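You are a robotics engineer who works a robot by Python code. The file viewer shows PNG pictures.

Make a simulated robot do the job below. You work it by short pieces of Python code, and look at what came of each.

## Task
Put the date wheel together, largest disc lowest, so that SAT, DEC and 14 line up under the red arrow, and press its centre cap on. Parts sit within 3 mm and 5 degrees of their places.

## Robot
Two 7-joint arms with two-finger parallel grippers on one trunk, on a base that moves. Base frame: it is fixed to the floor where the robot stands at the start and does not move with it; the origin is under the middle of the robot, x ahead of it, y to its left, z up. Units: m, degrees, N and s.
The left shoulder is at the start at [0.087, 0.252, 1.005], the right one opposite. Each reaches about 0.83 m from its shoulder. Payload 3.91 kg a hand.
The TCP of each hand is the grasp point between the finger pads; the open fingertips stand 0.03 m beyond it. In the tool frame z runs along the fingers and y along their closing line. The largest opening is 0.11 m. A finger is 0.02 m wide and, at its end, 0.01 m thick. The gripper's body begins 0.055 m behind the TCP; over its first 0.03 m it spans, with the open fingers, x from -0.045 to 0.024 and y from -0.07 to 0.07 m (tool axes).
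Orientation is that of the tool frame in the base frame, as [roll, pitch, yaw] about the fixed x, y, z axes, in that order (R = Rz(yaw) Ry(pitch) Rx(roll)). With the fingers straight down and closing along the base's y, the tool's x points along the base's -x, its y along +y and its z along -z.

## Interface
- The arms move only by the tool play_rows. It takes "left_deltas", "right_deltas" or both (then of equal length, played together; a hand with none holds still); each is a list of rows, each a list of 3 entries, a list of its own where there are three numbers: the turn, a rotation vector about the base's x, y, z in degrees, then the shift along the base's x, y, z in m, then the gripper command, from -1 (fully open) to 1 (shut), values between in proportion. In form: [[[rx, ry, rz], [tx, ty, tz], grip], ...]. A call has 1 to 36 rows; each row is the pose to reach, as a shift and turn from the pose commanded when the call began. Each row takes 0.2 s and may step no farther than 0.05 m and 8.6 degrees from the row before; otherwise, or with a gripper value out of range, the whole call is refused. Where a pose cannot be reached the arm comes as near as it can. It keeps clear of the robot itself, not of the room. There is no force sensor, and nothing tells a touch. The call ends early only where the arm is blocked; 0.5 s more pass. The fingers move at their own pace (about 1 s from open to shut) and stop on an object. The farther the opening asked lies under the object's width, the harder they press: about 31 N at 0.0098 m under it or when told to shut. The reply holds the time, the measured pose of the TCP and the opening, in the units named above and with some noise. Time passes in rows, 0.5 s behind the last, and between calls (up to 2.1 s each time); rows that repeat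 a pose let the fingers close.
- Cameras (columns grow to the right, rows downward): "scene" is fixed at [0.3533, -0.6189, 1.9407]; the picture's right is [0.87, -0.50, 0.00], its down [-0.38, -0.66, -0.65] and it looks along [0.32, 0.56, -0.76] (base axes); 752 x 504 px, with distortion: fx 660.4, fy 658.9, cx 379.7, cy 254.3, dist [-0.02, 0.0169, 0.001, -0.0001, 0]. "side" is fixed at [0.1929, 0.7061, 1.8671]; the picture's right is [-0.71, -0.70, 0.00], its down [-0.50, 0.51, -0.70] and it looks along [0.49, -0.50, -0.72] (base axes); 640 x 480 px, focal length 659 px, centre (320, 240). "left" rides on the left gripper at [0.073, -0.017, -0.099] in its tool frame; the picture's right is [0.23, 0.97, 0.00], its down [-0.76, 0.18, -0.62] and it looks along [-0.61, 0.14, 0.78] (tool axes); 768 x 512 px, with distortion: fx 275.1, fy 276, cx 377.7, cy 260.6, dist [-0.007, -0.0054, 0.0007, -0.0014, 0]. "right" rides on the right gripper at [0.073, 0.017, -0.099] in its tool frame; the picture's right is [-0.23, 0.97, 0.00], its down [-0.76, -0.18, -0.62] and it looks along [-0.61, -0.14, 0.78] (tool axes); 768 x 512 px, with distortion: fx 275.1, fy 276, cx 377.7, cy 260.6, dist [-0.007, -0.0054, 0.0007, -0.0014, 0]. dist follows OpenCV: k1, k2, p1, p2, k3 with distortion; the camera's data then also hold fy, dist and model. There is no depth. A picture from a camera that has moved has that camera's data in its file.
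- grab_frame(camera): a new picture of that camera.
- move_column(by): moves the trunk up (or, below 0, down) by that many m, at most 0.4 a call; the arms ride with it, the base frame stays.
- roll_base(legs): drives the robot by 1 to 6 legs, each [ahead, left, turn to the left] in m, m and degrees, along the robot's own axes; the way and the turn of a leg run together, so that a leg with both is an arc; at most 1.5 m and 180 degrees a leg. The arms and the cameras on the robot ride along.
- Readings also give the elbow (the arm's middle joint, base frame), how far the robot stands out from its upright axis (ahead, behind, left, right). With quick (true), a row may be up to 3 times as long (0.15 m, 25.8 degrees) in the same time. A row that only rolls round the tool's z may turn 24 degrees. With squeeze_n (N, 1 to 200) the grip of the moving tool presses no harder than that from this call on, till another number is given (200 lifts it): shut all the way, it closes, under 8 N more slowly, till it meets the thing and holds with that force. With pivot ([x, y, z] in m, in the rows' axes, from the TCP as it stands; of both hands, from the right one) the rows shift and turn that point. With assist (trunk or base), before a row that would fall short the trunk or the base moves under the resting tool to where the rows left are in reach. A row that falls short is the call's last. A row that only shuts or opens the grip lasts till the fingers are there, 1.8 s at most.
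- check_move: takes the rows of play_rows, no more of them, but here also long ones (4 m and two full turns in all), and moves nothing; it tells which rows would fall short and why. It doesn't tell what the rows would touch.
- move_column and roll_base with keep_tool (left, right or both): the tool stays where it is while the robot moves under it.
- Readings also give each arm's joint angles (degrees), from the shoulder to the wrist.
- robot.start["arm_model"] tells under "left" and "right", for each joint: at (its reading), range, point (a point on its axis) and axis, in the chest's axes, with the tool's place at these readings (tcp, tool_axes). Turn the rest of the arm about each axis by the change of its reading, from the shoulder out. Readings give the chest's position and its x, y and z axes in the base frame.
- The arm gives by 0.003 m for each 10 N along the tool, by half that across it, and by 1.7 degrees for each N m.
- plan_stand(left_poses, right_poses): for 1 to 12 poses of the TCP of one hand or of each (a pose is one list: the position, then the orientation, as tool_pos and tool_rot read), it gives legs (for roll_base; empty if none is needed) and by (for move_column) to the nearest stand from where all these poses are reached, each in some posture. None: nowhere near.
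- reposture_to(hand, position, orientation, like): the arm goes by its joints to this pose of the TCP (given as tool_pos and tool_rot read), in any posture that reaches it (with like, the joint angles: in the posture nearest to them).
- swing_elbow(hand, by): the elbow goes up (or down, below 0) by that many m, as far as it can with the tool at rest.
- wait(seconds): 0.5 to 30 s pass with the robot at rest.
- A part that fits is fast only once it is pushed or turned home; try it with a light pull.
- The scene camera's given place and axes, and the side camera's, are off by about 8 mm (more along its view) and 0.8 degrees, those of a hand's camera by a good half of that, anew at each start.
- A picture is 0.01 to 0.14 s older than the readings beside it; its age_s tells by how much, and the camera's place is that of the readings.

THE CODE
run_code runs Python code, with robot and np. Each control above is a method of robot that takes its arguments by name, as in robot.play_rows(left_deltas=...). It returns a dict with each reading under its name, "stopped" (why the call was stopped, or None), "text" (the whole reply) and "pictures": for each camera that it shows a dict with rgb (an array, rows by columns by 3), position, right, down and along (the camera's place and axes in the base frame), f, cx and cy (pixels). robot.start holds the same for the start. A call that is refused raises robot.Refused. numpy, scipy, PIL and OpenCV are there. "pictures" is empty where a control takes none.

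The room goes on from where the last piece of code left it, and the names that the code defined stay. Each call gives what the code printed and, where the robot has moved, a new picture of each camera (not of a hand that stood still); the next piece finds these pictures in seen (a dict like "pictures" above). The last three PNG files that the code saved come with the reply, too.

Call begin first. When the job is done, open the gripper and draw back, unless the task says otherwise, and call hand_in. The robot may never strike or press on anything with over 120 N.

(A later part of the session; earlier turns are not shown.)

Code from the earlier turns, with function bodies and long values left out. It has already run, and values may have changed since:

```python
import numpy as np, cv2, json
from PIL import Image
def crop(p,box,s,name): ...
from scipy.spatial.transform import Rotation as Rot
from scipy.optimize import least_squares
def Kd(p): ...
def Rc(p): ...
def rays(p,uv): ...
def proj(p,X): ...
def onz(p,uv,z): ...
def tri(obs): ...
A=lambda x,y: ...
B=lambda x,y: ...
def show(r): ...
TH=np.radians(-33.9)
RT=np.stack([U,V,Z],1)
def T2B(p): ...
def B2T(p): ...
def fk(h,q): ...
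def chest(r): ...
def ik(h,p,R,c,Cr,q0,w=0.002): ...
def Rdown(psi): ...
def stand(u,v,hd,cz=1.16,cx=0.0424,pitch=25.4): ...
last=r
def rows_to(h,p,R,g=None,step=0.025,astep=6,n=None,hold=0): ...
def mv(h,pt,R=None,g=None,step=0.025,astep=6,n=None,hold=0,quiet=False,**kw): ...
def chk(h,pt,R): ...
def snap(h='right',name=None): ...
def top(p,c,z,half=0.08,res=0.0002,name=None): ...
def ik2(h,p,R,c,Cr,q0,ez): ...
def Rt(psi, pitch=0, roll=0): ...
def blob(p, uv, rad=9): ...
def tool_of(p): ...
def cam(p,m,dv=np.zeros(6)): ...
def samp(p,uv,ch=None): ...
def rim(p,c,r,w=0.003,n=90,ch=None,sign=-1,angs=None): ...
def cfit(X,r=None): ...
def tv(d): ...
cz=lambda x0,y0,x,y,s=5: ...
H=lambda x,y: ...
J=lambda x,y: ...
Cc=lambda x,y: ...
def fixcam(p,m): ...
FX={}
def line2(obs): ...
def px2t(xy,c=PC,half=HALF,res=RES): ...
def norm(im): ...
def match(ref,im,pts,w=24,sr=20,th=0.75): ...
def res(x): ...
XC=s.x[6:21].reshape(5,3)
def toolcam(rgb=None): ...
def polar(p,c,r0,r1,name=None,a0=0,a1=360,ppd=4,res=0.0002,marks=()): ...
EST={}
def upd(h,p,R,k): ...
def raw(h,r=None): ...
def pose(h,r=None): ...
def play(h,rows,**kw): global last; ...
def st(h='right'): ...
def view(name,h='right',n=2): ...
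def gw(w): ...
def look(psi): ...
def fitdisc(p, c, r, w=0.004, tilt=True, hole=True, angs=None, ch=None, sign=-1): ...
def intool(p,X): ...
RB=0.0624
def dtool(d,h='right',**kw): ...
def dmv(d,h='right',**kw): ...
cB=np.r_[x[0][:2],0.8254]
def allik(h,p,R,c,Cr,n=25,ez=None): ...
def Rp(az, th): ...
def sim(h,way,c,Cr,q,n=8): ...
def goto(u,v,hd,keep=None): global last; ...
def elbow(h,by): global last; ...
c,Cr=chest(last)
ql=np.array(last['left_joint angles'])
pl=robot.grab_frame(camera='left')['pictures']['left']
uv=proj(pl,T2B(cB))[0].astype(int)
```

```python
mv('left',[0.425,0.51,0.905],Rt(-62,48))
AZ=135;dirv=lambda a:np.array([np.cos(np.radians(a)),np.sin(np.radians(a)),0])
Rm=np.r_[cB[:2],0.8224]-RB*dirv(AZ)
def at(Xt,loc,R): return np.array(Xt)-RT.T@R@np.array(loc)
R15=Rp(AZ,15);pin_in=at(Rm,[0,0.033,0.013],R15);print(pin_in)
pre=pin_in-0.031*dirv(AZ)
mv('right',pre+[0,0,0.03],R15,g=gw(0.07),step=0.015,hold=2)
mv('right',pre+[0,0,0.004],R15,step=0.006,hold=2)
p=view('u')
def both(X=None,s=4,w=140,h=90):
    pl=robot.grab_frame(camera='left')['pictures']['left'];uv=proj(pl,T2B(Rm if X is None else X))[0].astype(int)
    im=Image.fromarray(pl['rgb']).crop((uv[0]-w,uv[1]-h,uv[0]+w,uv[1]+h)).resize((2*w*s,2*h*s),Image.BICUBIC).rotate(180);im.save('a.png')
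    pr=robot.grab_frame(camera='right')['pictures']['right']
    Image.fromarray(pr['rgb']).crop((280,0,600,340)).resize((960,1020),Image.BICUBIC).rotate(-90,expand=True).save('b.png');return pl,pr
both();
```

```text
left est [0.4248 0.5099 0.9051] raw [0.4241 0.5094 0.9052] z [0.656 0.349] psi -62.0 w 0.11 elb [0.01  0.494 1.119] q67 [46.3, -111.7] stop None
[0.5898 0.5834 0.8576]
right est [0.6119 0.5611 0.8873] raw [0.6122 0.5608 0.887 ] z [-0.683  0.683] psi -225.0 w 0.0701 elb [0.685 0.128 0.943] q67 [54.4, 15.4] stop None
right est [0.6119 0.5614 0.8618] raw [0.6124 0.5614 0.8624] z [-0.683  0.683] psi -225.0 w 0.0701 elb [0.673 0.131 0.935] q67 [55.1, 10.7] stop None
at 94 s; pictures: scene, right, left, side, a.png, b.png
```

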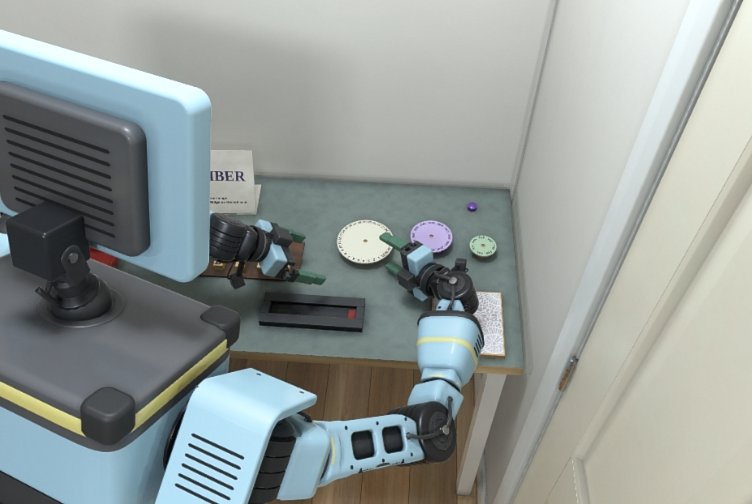

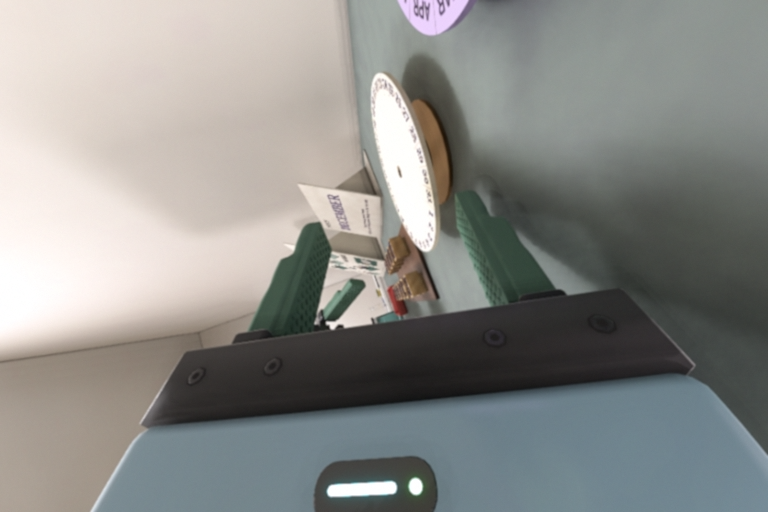

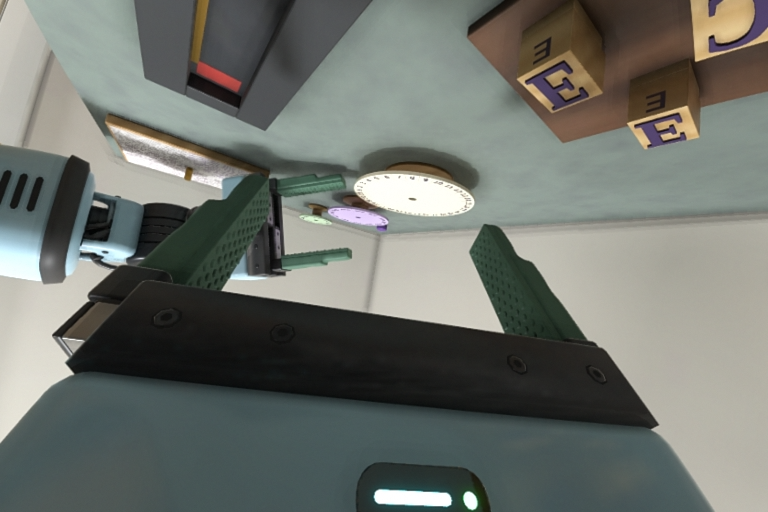

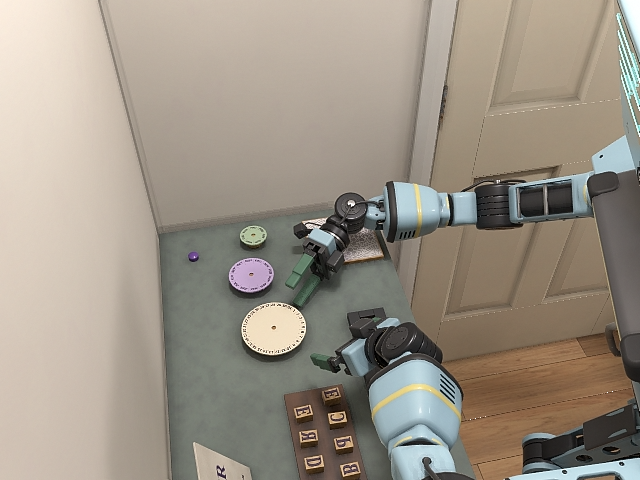

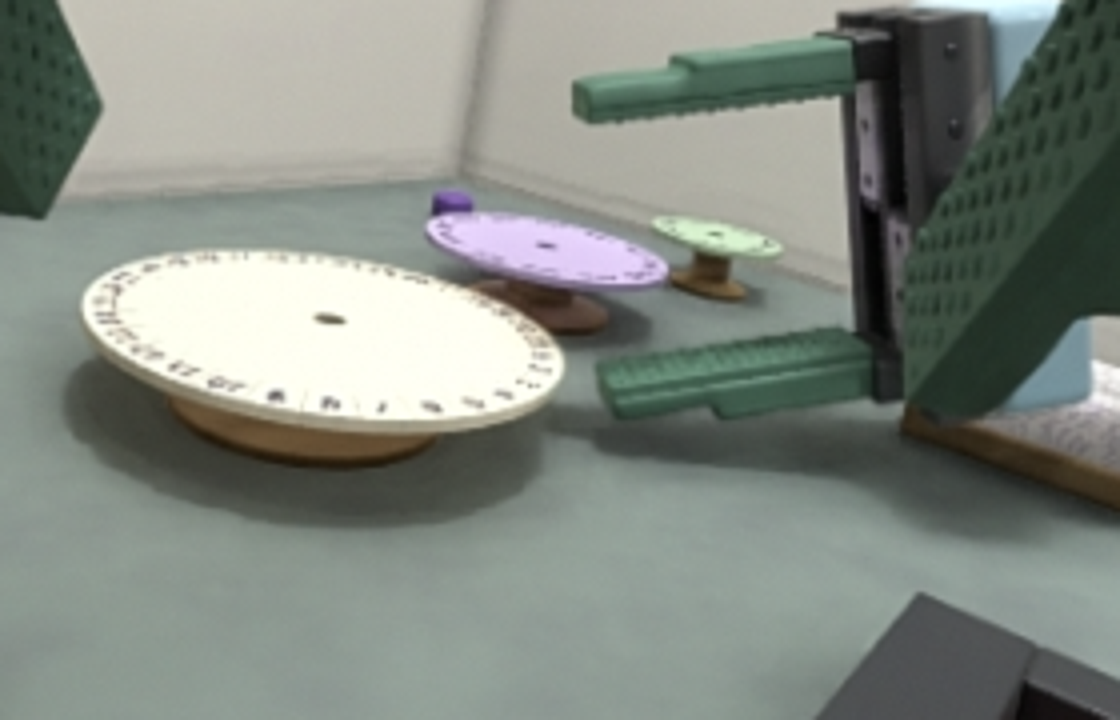

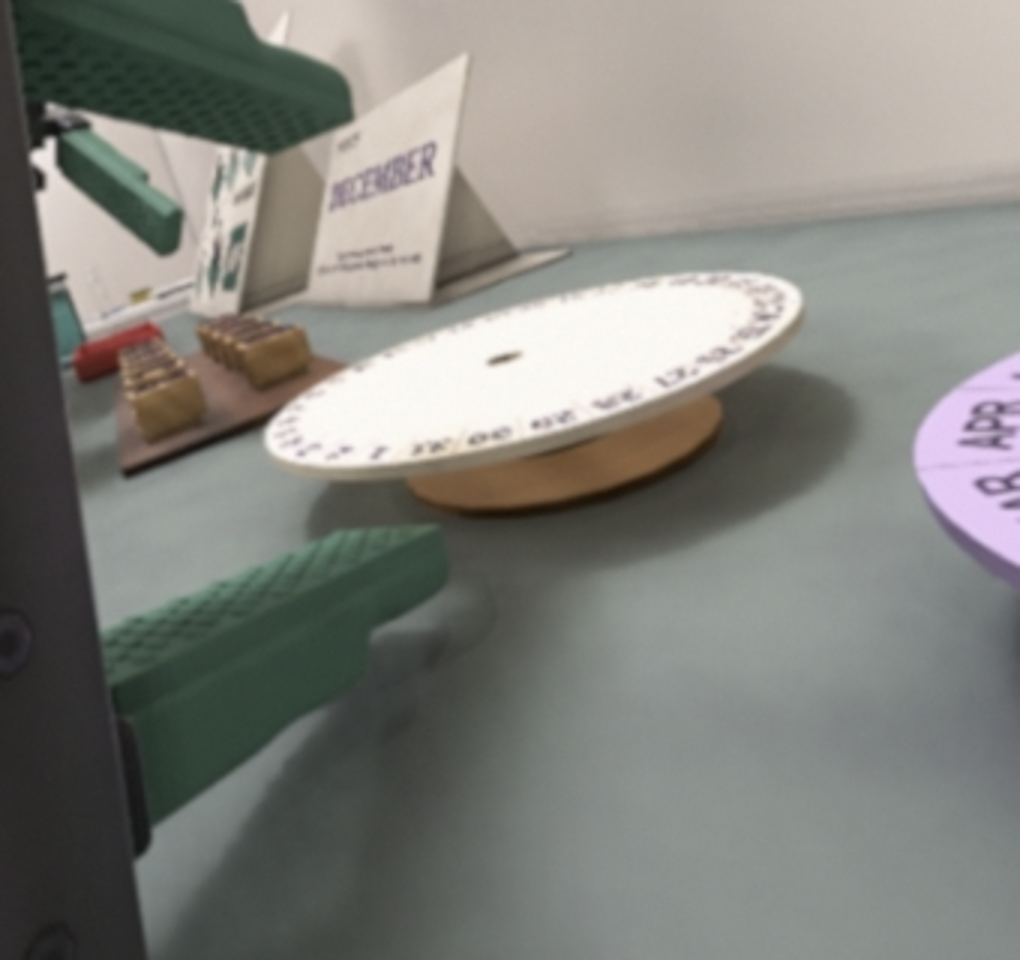

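```python
pin_in=at(Rm,[0,0.033,0.016],R15)
mv('right',pin_in-0.02*dirv(AZ),R15,step=0.005)
mv('right',pin_in,R15,step=0.004,hold=2)
p=view('u');both();
x=fitdisc(p,cB,RB,hole=False,tilt=False,w=0.002,angs=np.r_[20:200:4]);print(x)
```

```text
right est [0.6061 0.5672 0.8586] raw [0.6067 0.5672 0.8591] z [-0.683  0.684] psi -225.0 w 0.0701 elb [0.671 0.135 0.932] q67 [54.7, 9.8] stop None
right est [0.5917 0.5809 0.8586] raw [0.5915 0.5798 0.8593] z [-0.683  0.684] psi -225.0 w 0.0701 elb [0.662 0.148 0.932] q67 [53.5, 10.1] stop None
(array([ 0.5469,  0.6288,  0.8267,  0.    , -0.    ]), np.float64(1.4042692932574041), 45)
at 96 s; pictures: scene, right, side, a.png, b.png
```

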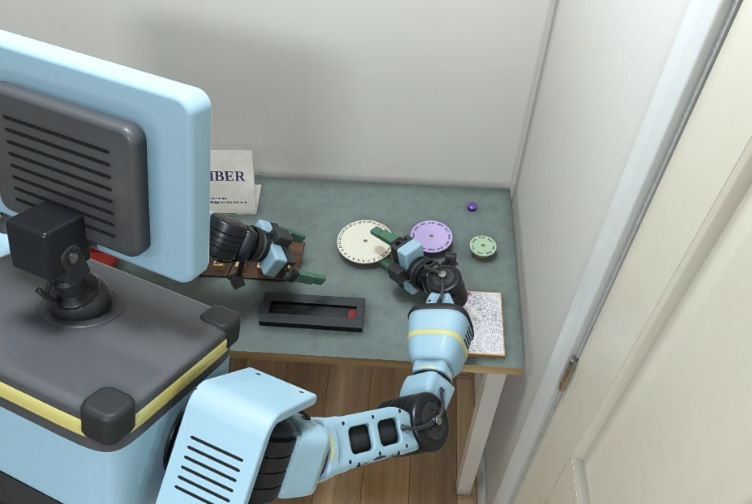

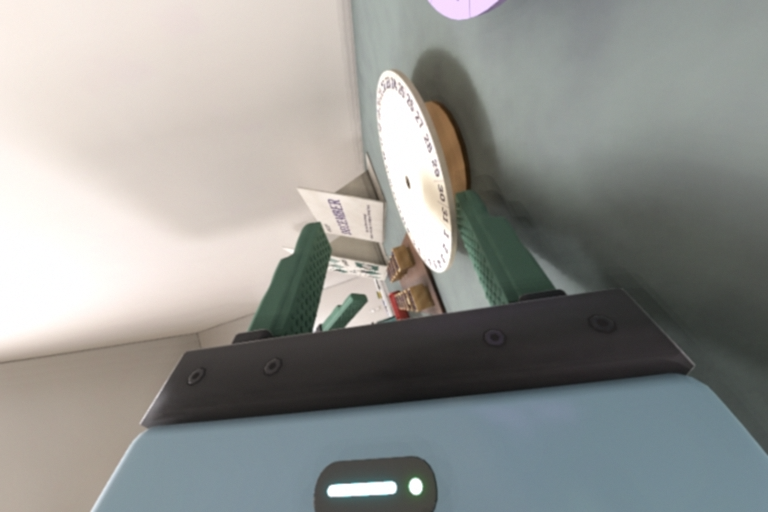

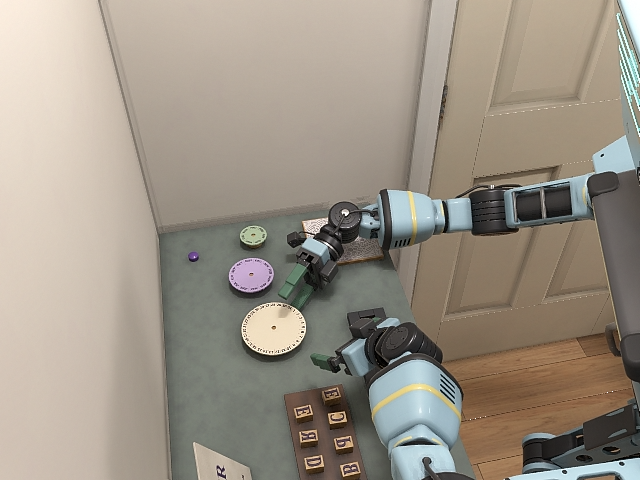

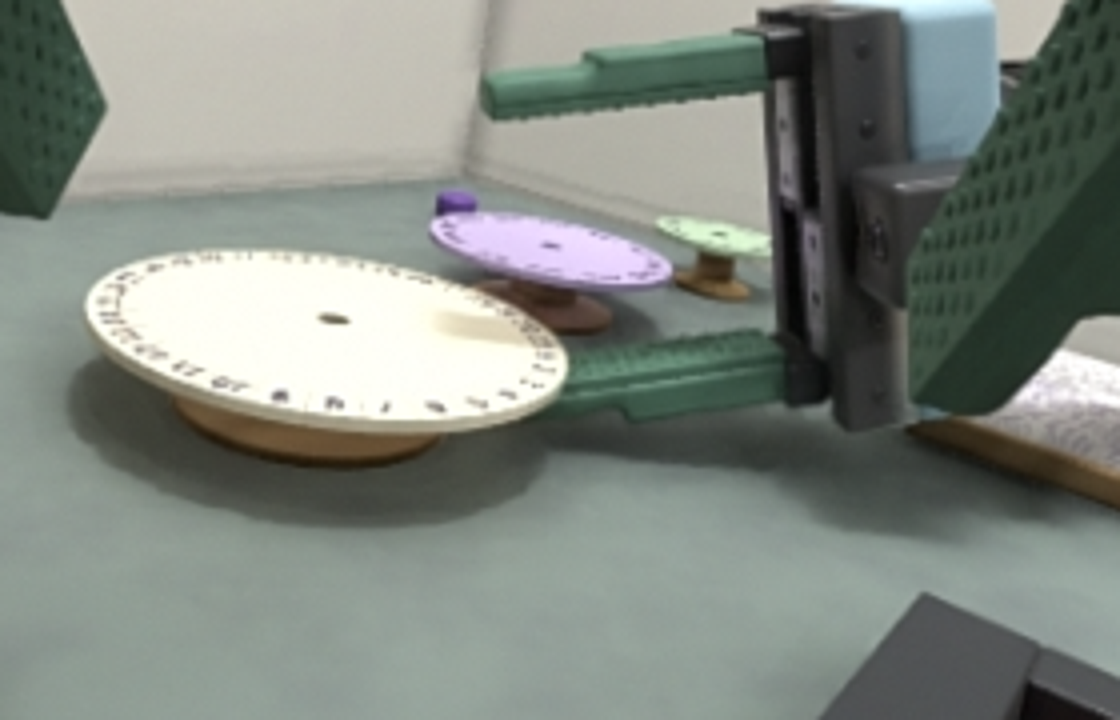

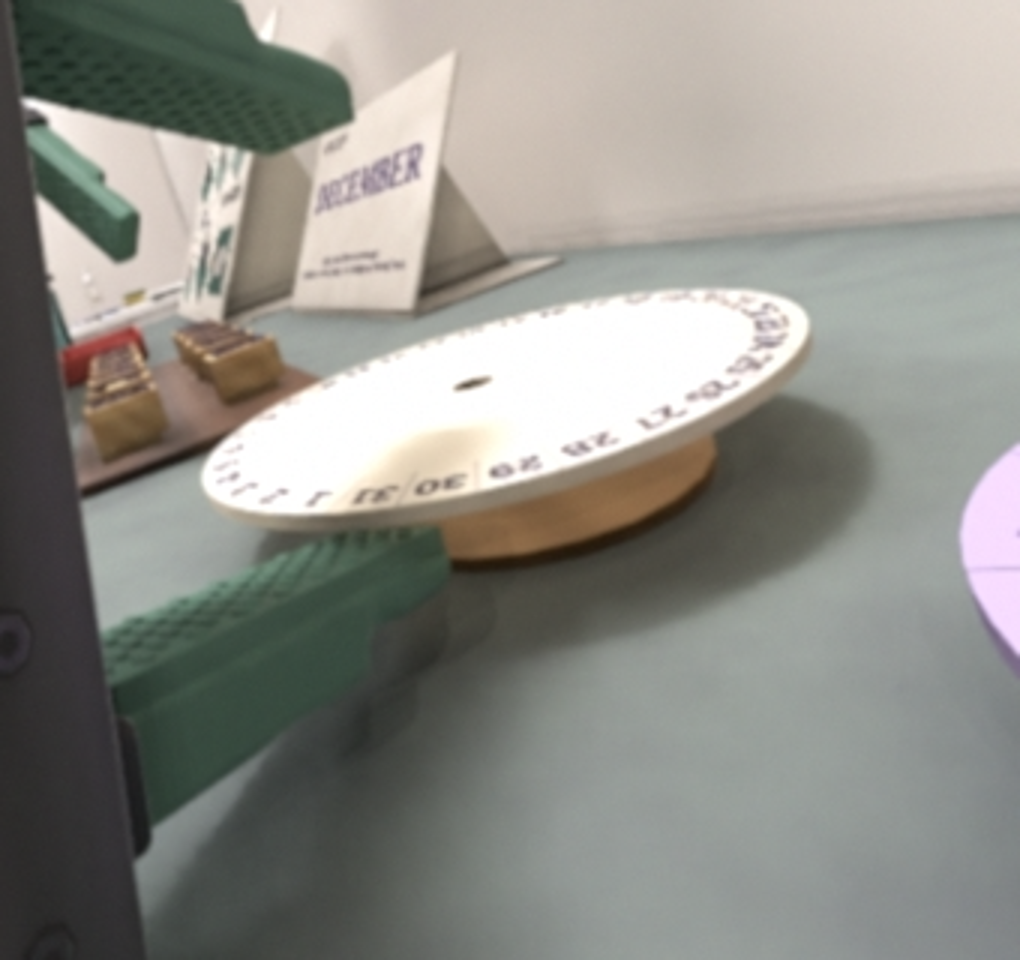

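```python
Z3=[0.,0.,0.]
def grip_seq(ws,h='right',**kw):
    play(h,[[Z3,Z3,gw(w)] for w in ws],**kw);st(h)
dtool([0,0,0.002],n=2)
grip_seq([0.066,0.062,0.058,0.054,0.05,0.046,0.042,0.038,0.034,0.03,0.03])
both();
```

```text
right est [0.5909 0.5824 0.8581] raw [0.5923 0.5822 0.858 ] z [-0.682  0.685] psi -225.1 w 0.0701 elb [0.66  0.152 0.933] q67 [53.7, 9.7] stop None
right est [0.5912 0.5824 0.858 ] raw [0.5923 0.5822 0.8578] z [-0.682  0.685] psi -225.1 w 0.0297 elb [0.66  0.152 0.933] q67 [53.7, 9.7] stop None
at 99 s; pictures: scene, right, side, a.png, b.png
```

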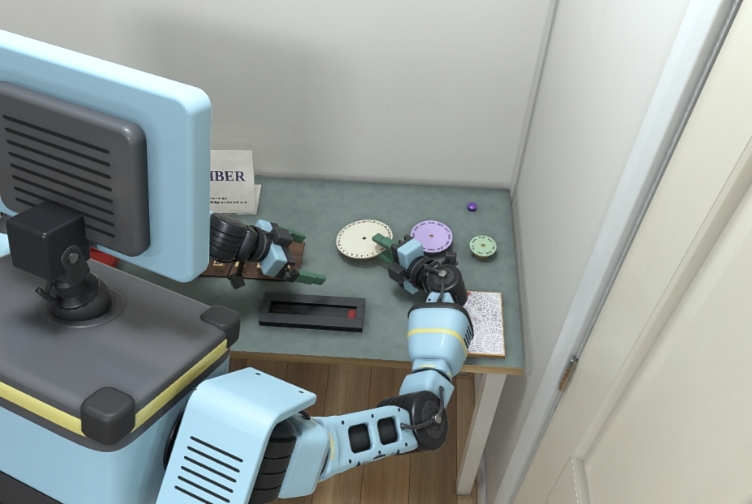

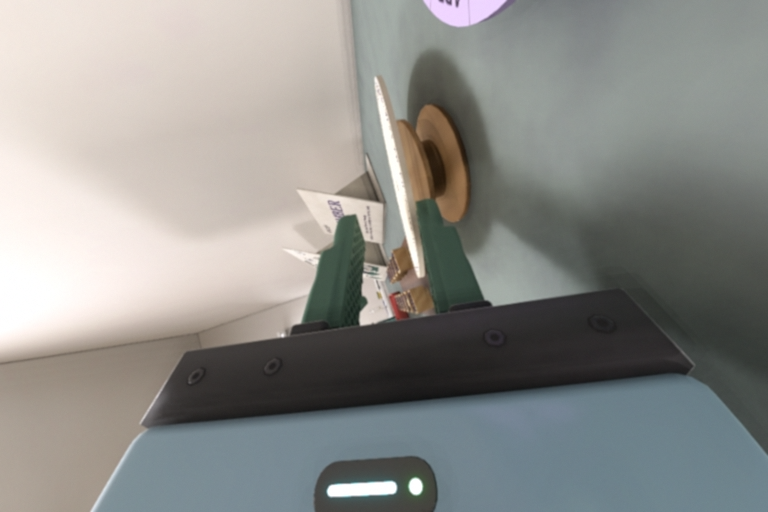

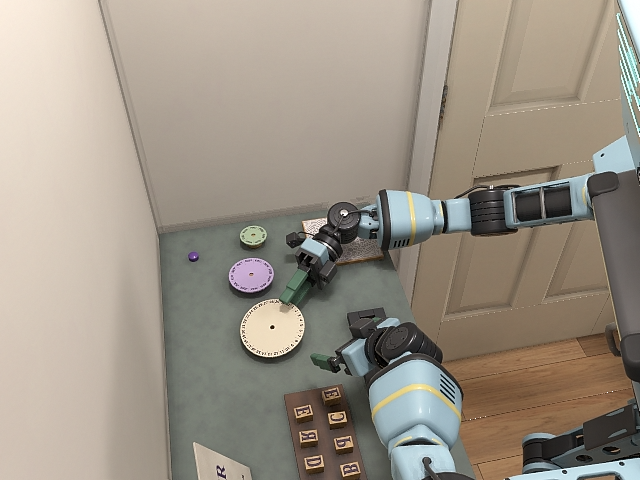

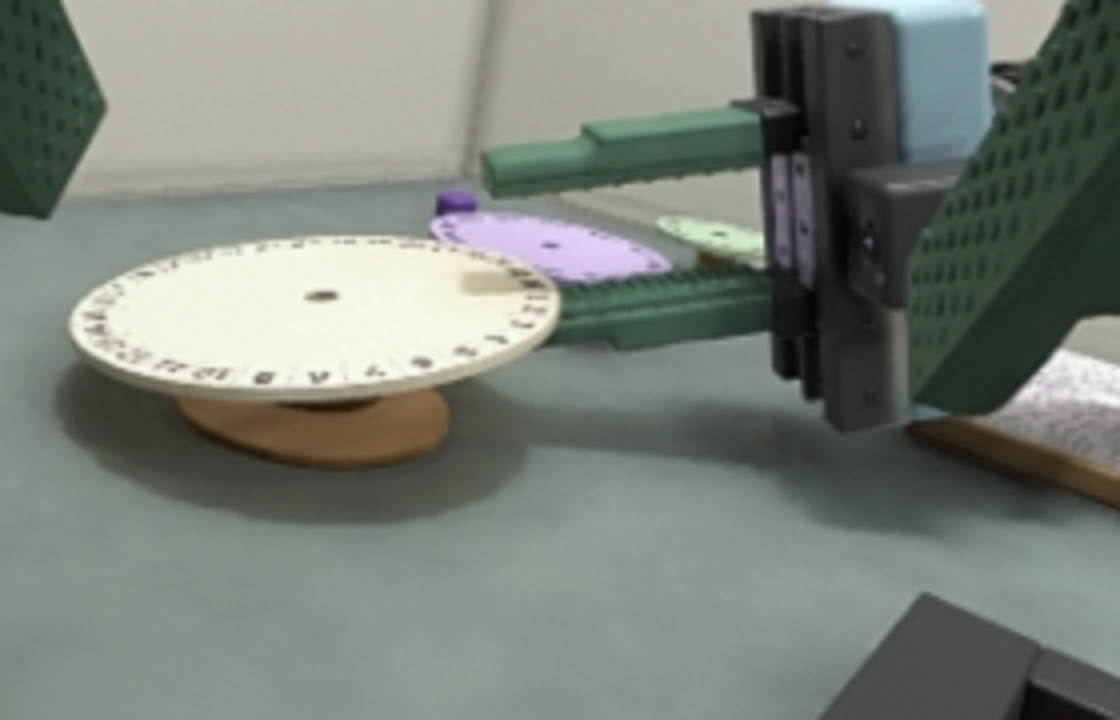

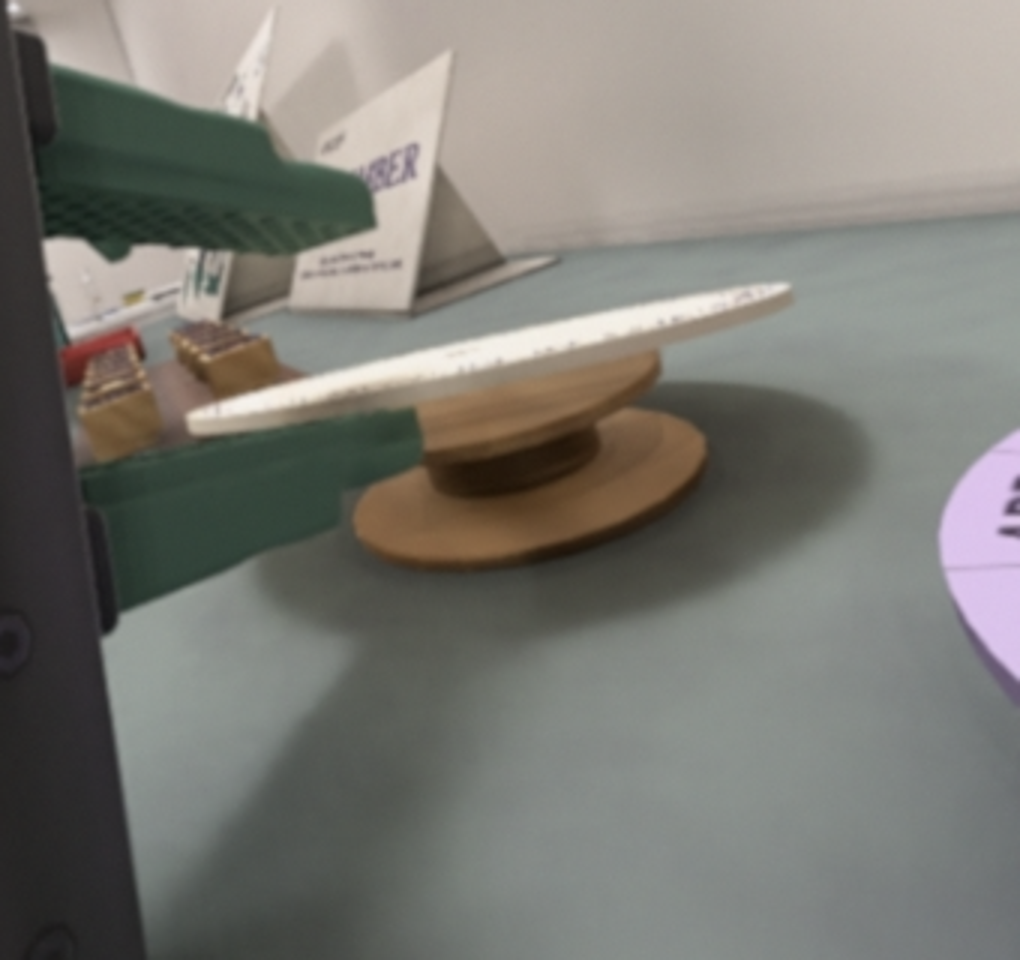

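```python
grip_seq([0.026,0.022,0.018,0.014,0.010,0.006,0.0,0.0,0.0,0.0])
both();
```

```text
right est [0.5915 0.5823 0.858 ] raw [0.5923 0.5822 0.8578] z [-0.682  0.685] psi -225.1 w 0.0021 elb [0.66  0.152 0.933] q67 [53.7, 9.8] stop None
at 102 s; pictures: scene, right, side, a.png, b.png
```

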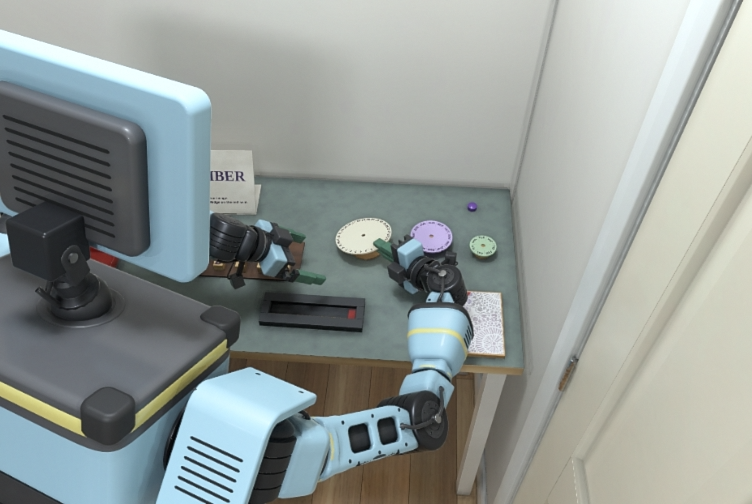

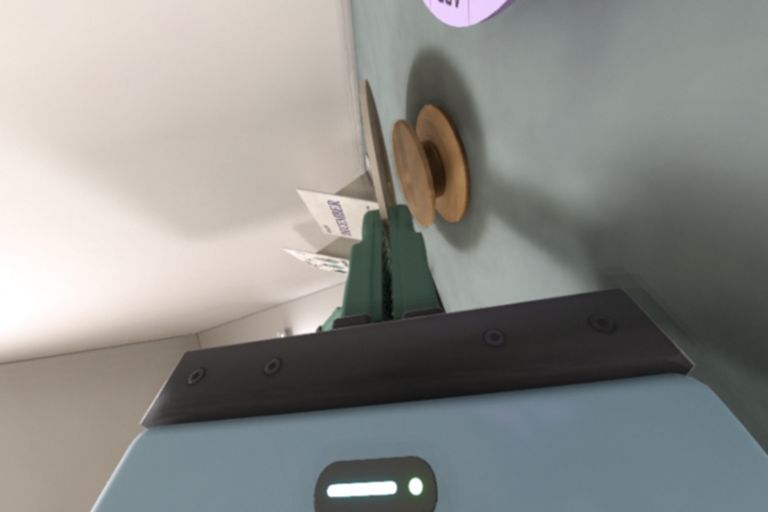

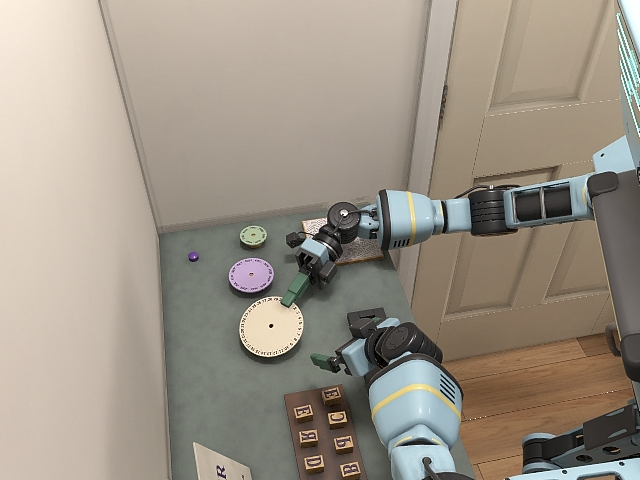

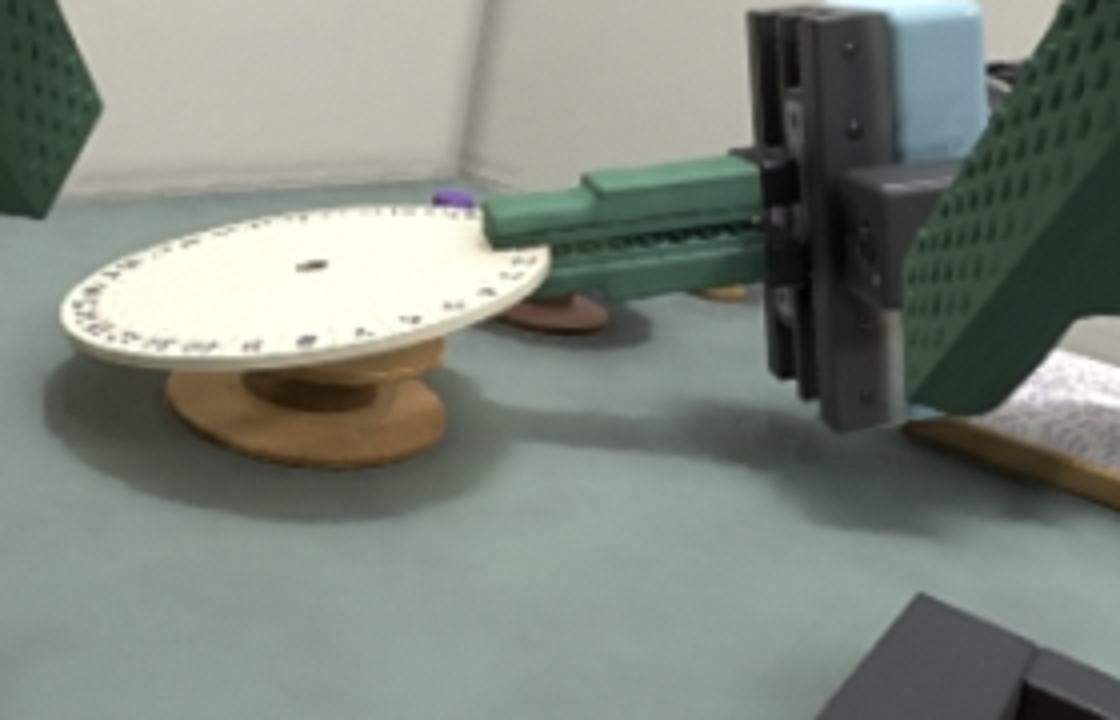

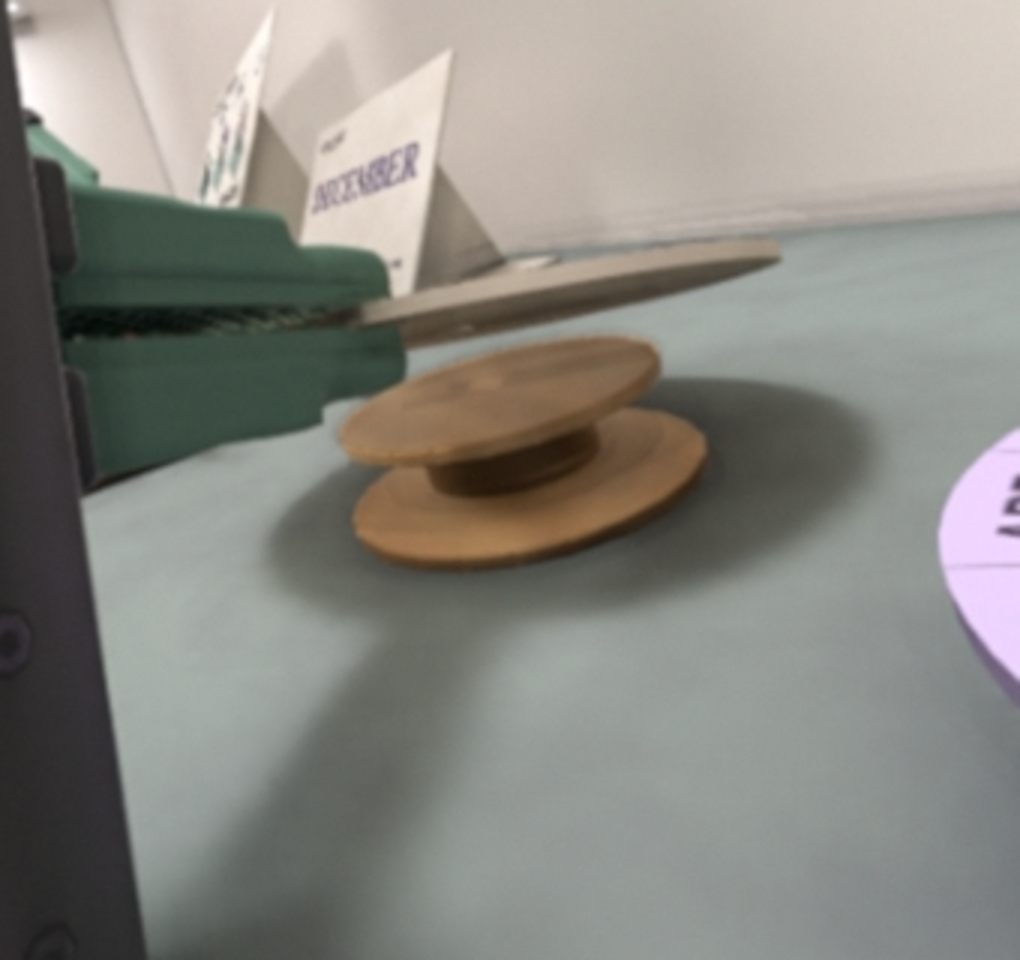

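```python
mv('right',[0.595,0.578,0.905],Rp(AZ,12),step=0.008,astep=2)
mv('right',[0.60,0.572,0.905],Rp(AZ,3),step=0.008,astep=2,hold=1)
mv('left',[0.44,0.53,0.99],Rt(-62,25))
mv('left',[0.52,0.61,1.0],Rt(-60,12),hold=2)
p=view('w');pl,pr=both([0.545,0.627,0.90],s=4,w=140,h=120)
```

```text
right est [0.595  0.5778 0.9051] raw [0.5949 0.5772 0.9055] z [-0.692  0.691] psi -224.9 w 0.0021 elb [0.674 0.145 0.942] q67 [53.4, 15.3] stop None
right est [0.6    0.572  0.9047] raw [0.5998 0.5719 0.9037] z [-0.707  0.705] psi -224.9 w 0.0021 elb [0.662 0.138 0.928] q67 [56.2, 5.4] stop None
left est [0.4398 0.5307 0.9904] raw [0.4397 0.5314 0.9907] z [0.373 0.196] psi -61.9 w 0.11 elb [0.065 0.484 1.214] q67 [58.4, -142.7] stop None
left est [0.5129 0.6029 0.999 ] raw [0.5059 0.5958 0.998 ] z [0.198 0.115] psi -60.1 w 0.11 elb [0.194 0.427 1.169] q67 [77.9, -172.6] stop None
at 107 s; pictures: scene, right, left, side, a.png, b.png
```

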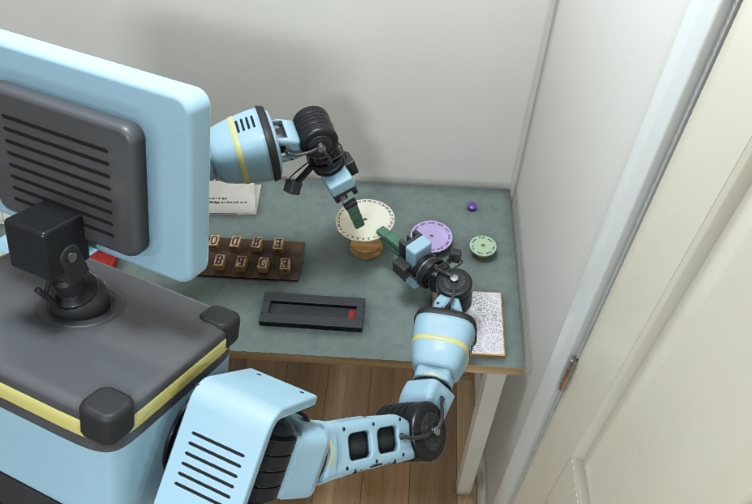

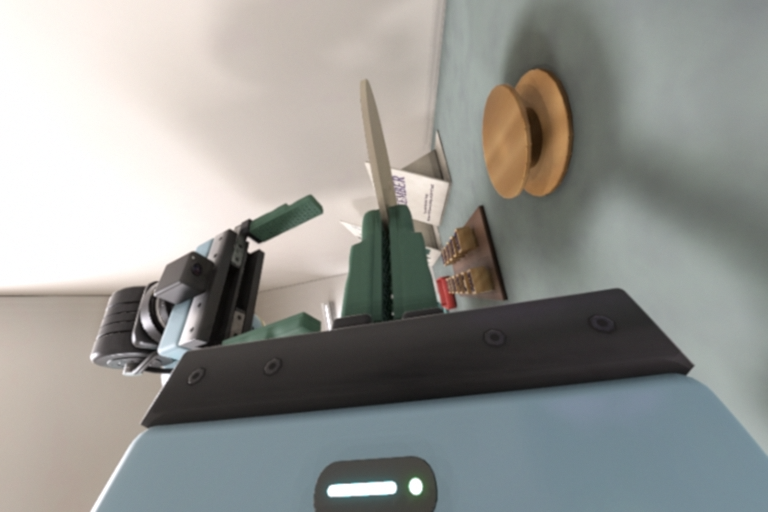

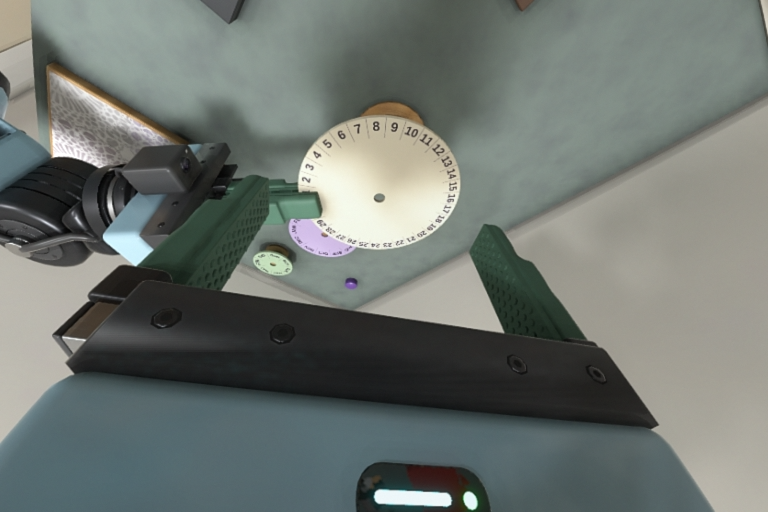

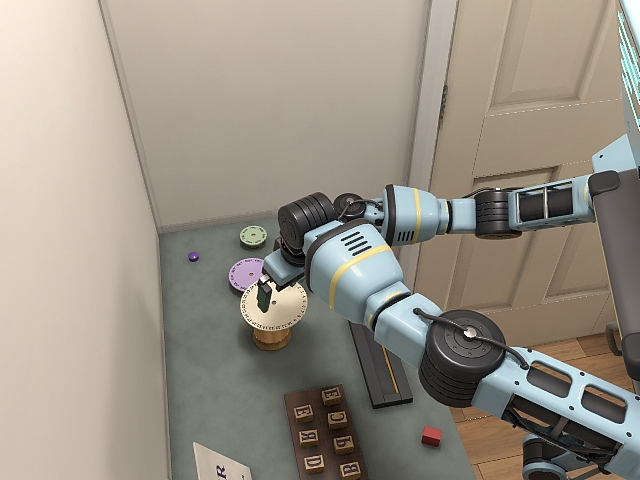

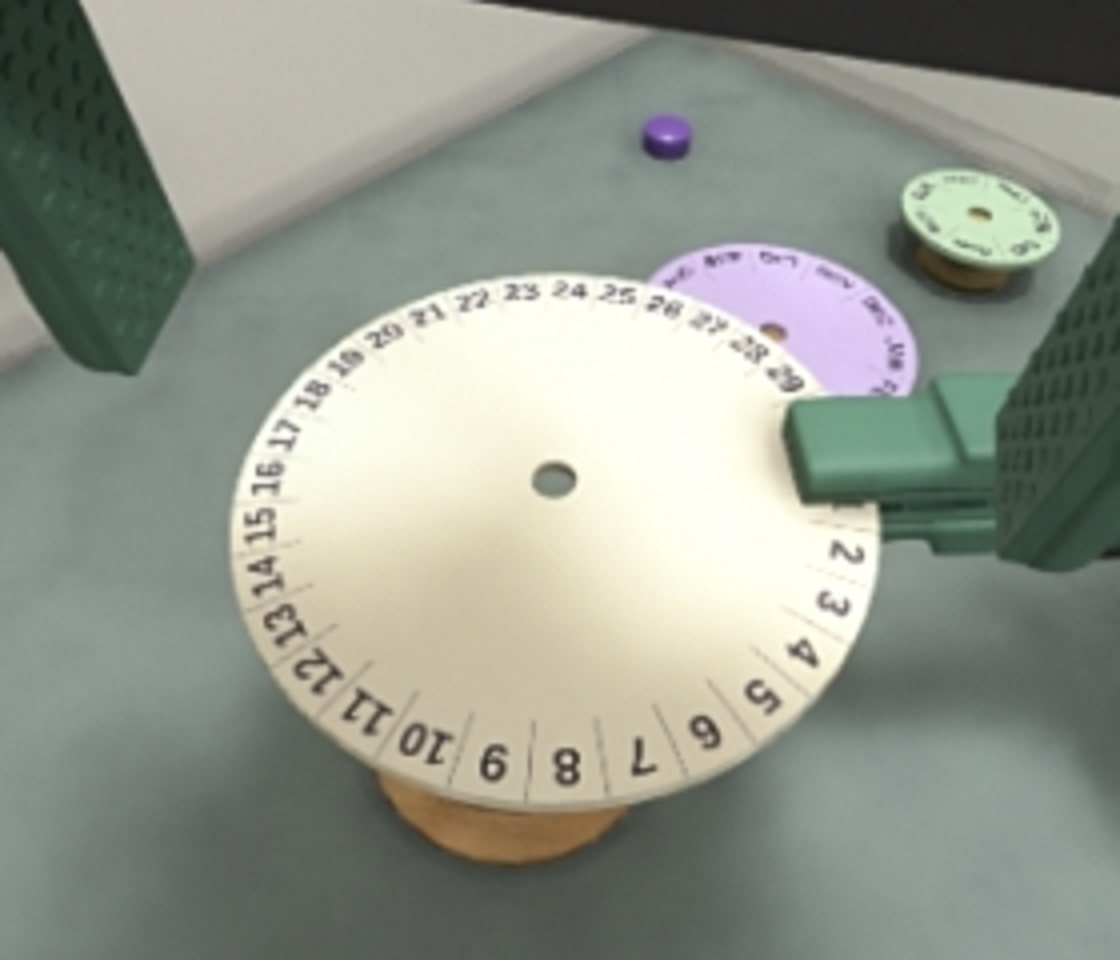

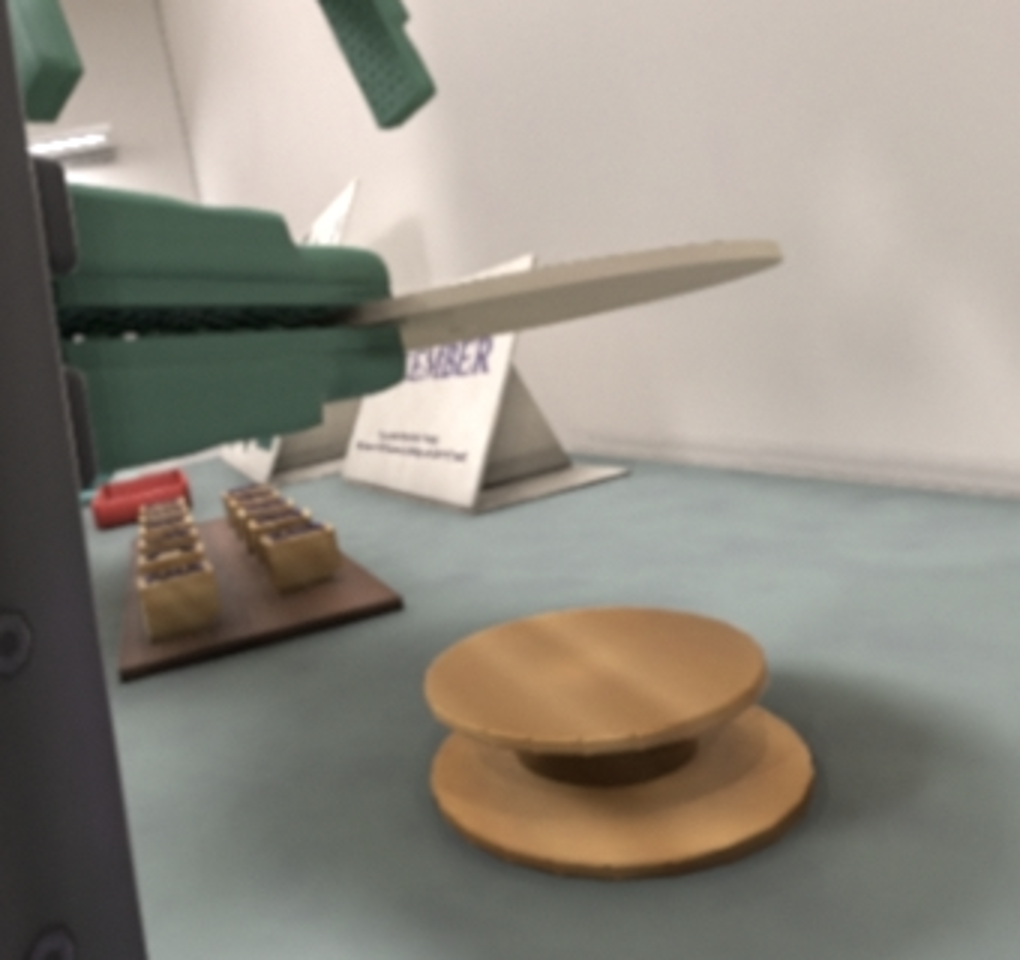

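```python
EST['left']=raw('left')
def avg(cn,n=3):
    ps=[robot.grab_frame(camera=cn)['pictures'][cn] for i in range(n)];q=dict(ps[0]);q['rgb']=(np.mean([a['rgb'] for a in ps],0)+.5).astype('u1')
    R=Rot.from_matrix([Rc(a) for a in ps]).mean().as_matrix();q.update(position=np.mean([a['position'] for a in ps],0),right=R[:,0],down=R[:,1],along=R[:,2])
    return fixcam(q,FX[cn]) if cn in FX else q
pl=avg('left');ps=avg('scene');p=view('w')
# left camera pose from known points
Xs=np.array([XC[2],XC[3],XC[1],[0.556,0.482,0.80]]);uv=[blob(pl,(273,264),6),(351.5,283),(325,235),(231,24)]
f=lambda m:np.r_[m[:3]/0.005,m[3:]/0.009,((proj(fixcam(pl,m),T2B(Xs[:3]))-uv[:3])/0.6).ravel()]
z=least_squares(f,np.zeros(6),x_scale=0.001);print(z.x,z.fun[6:].round(1));pl2=fixcam(pl,z.x)
c0=at(B2T(p['tp']),[0,0.0015,-0.079],p['tR']);print(c0)
cl=B2T(onz(pl2,blob(pl,(379,198),12),c0[2]))[0];print('left hole',cl,intool(p,cl))
x=fitdisc(pl2,cl,RB,angs=np.r_[-20:290:4]);print(x,intool(p,x[0][:3]))
cs=B2T(onz(ps,blob(ps,(366,219),4),c0[2]))[0];print('scene hole',cs,intool(p,cs))
top(pl2,cl,cl[2],half=0.1,res=0.0002,name='a.png');polar(pl2,cl,0.045,0.065,'b.png')
crop(p,(330,60,430,240),6,'c.png')
```

```text
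[ 0.0003 -0.0023 -0.0028 -0.001   0.0026  0.0018] [ 0.7 -0.3 -0.1  0.6 -0.6 -0.3]
[0.5431 0.628  0.902 ]
left hole [0.5418 0.6231 0.902 ] [-0.0044 -0.0014  0.0765]
(array([0.5428, 0.6243, 0.8974, 0.0215, 0.0095]), np.float64(2.0931227065696527), 67) [-0.0028  0.0032  0.0768]
scene hole [0.5416 0.6209 0.902 ] [-0.0062 -0.0013  0.0751]
at 107 s; pictures: a.png, b.png, c.png
```

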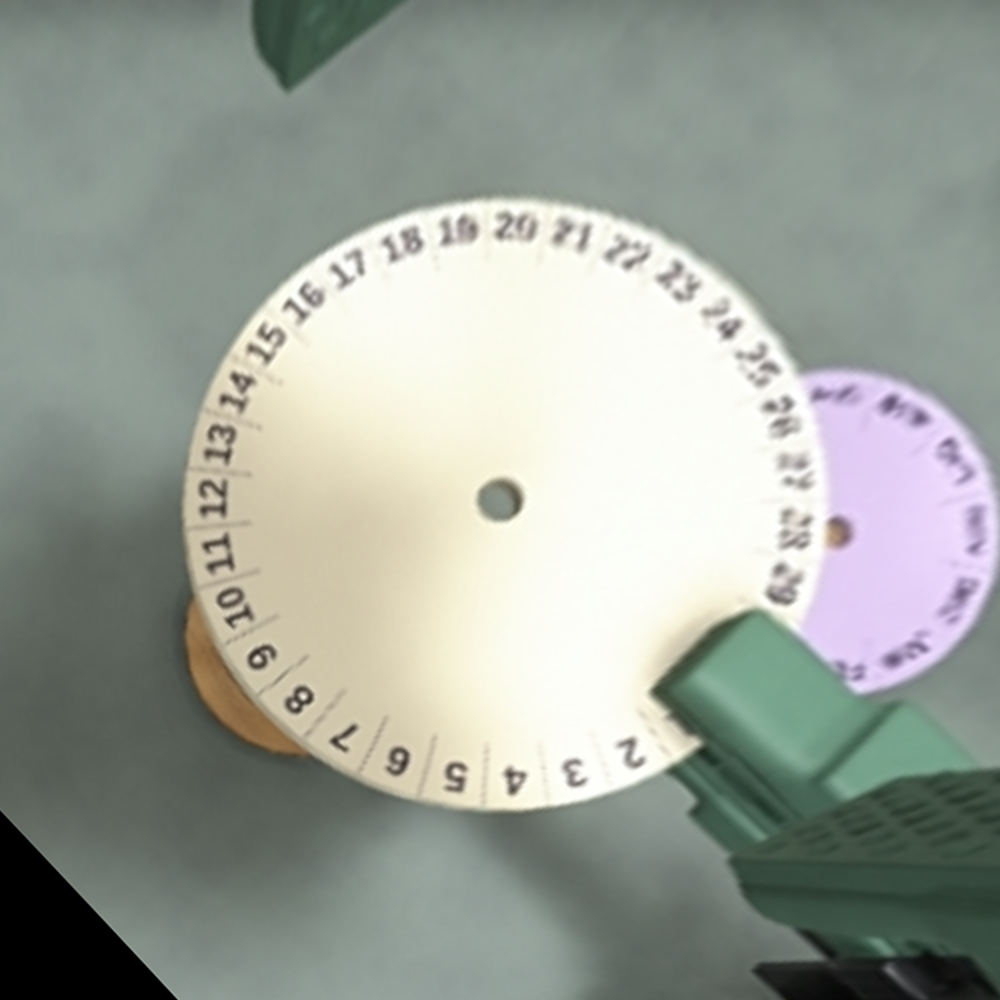

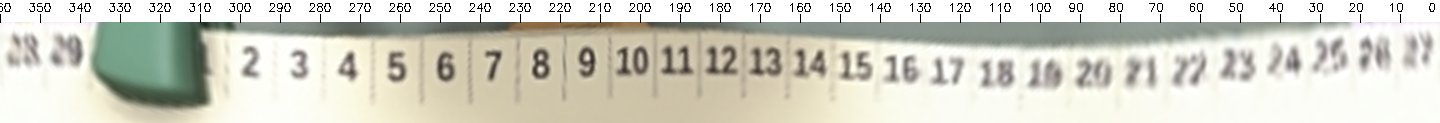

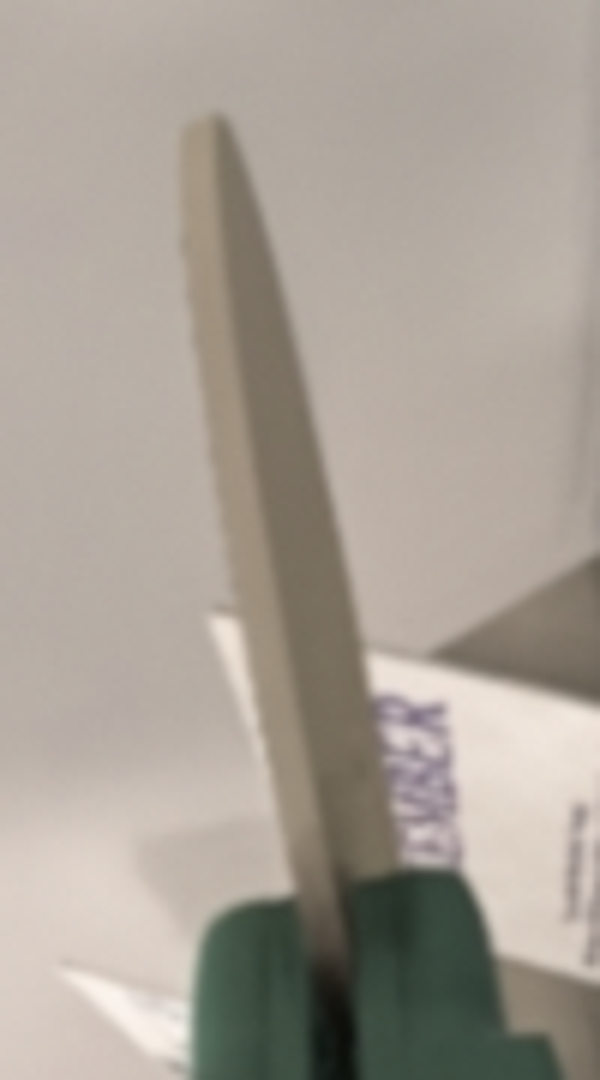

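```python
mv('left',[0.44,0.52,1.04],Rt(-62,20))
HL=np.array([-0.0035,0.002,0.077]) # hole in right tool frame
PIN=np.array([0.7695,0.4370,0.8263])
R1=Rp(100,3);R2=Rp(68.1,3)
rows=rows_to('right',T2B(at([0.67,0.54,0.91],HL,R1)),R1,step=0.012,astep=3);print(robot.check_move(right_deltas=rows)['text'])
mv('right',at([0.67,0.54,0.91],HL,R1),R1,step=0.012,astep=3);print(last['right_joint angles'])
rows=rows_to('right',T2B(at([*PIN[:2],0.90],HL,R2)),R2,step=0.012,astep=3);print(robot.check_move(right_deltas=rows)['text'])
```

```text
left est [0.4396 0.5193 1.0402] raw [0.4392 0.5186 1.0403] z [0.3  0.16] psi -62.1 w 0.11 elb [0.073 0.483 1.2  ] q67 [76.4, -146.6] stop None
every row is in reach
right est [0.6869 0.4646 0.9166] raw [0.687  0.4642 0.9171] z [-0.173  0.983] psi -260.0 w 0.0021 elb [ 0.724 -0.03   0.943] q67 [6.0, 33.3] stop None
[36.1, 52.1, -23.4, 103.4, -71.7, 6.0, 33.3]
every row is in reach
at 111 s; pictures: scene, right, left, side
```

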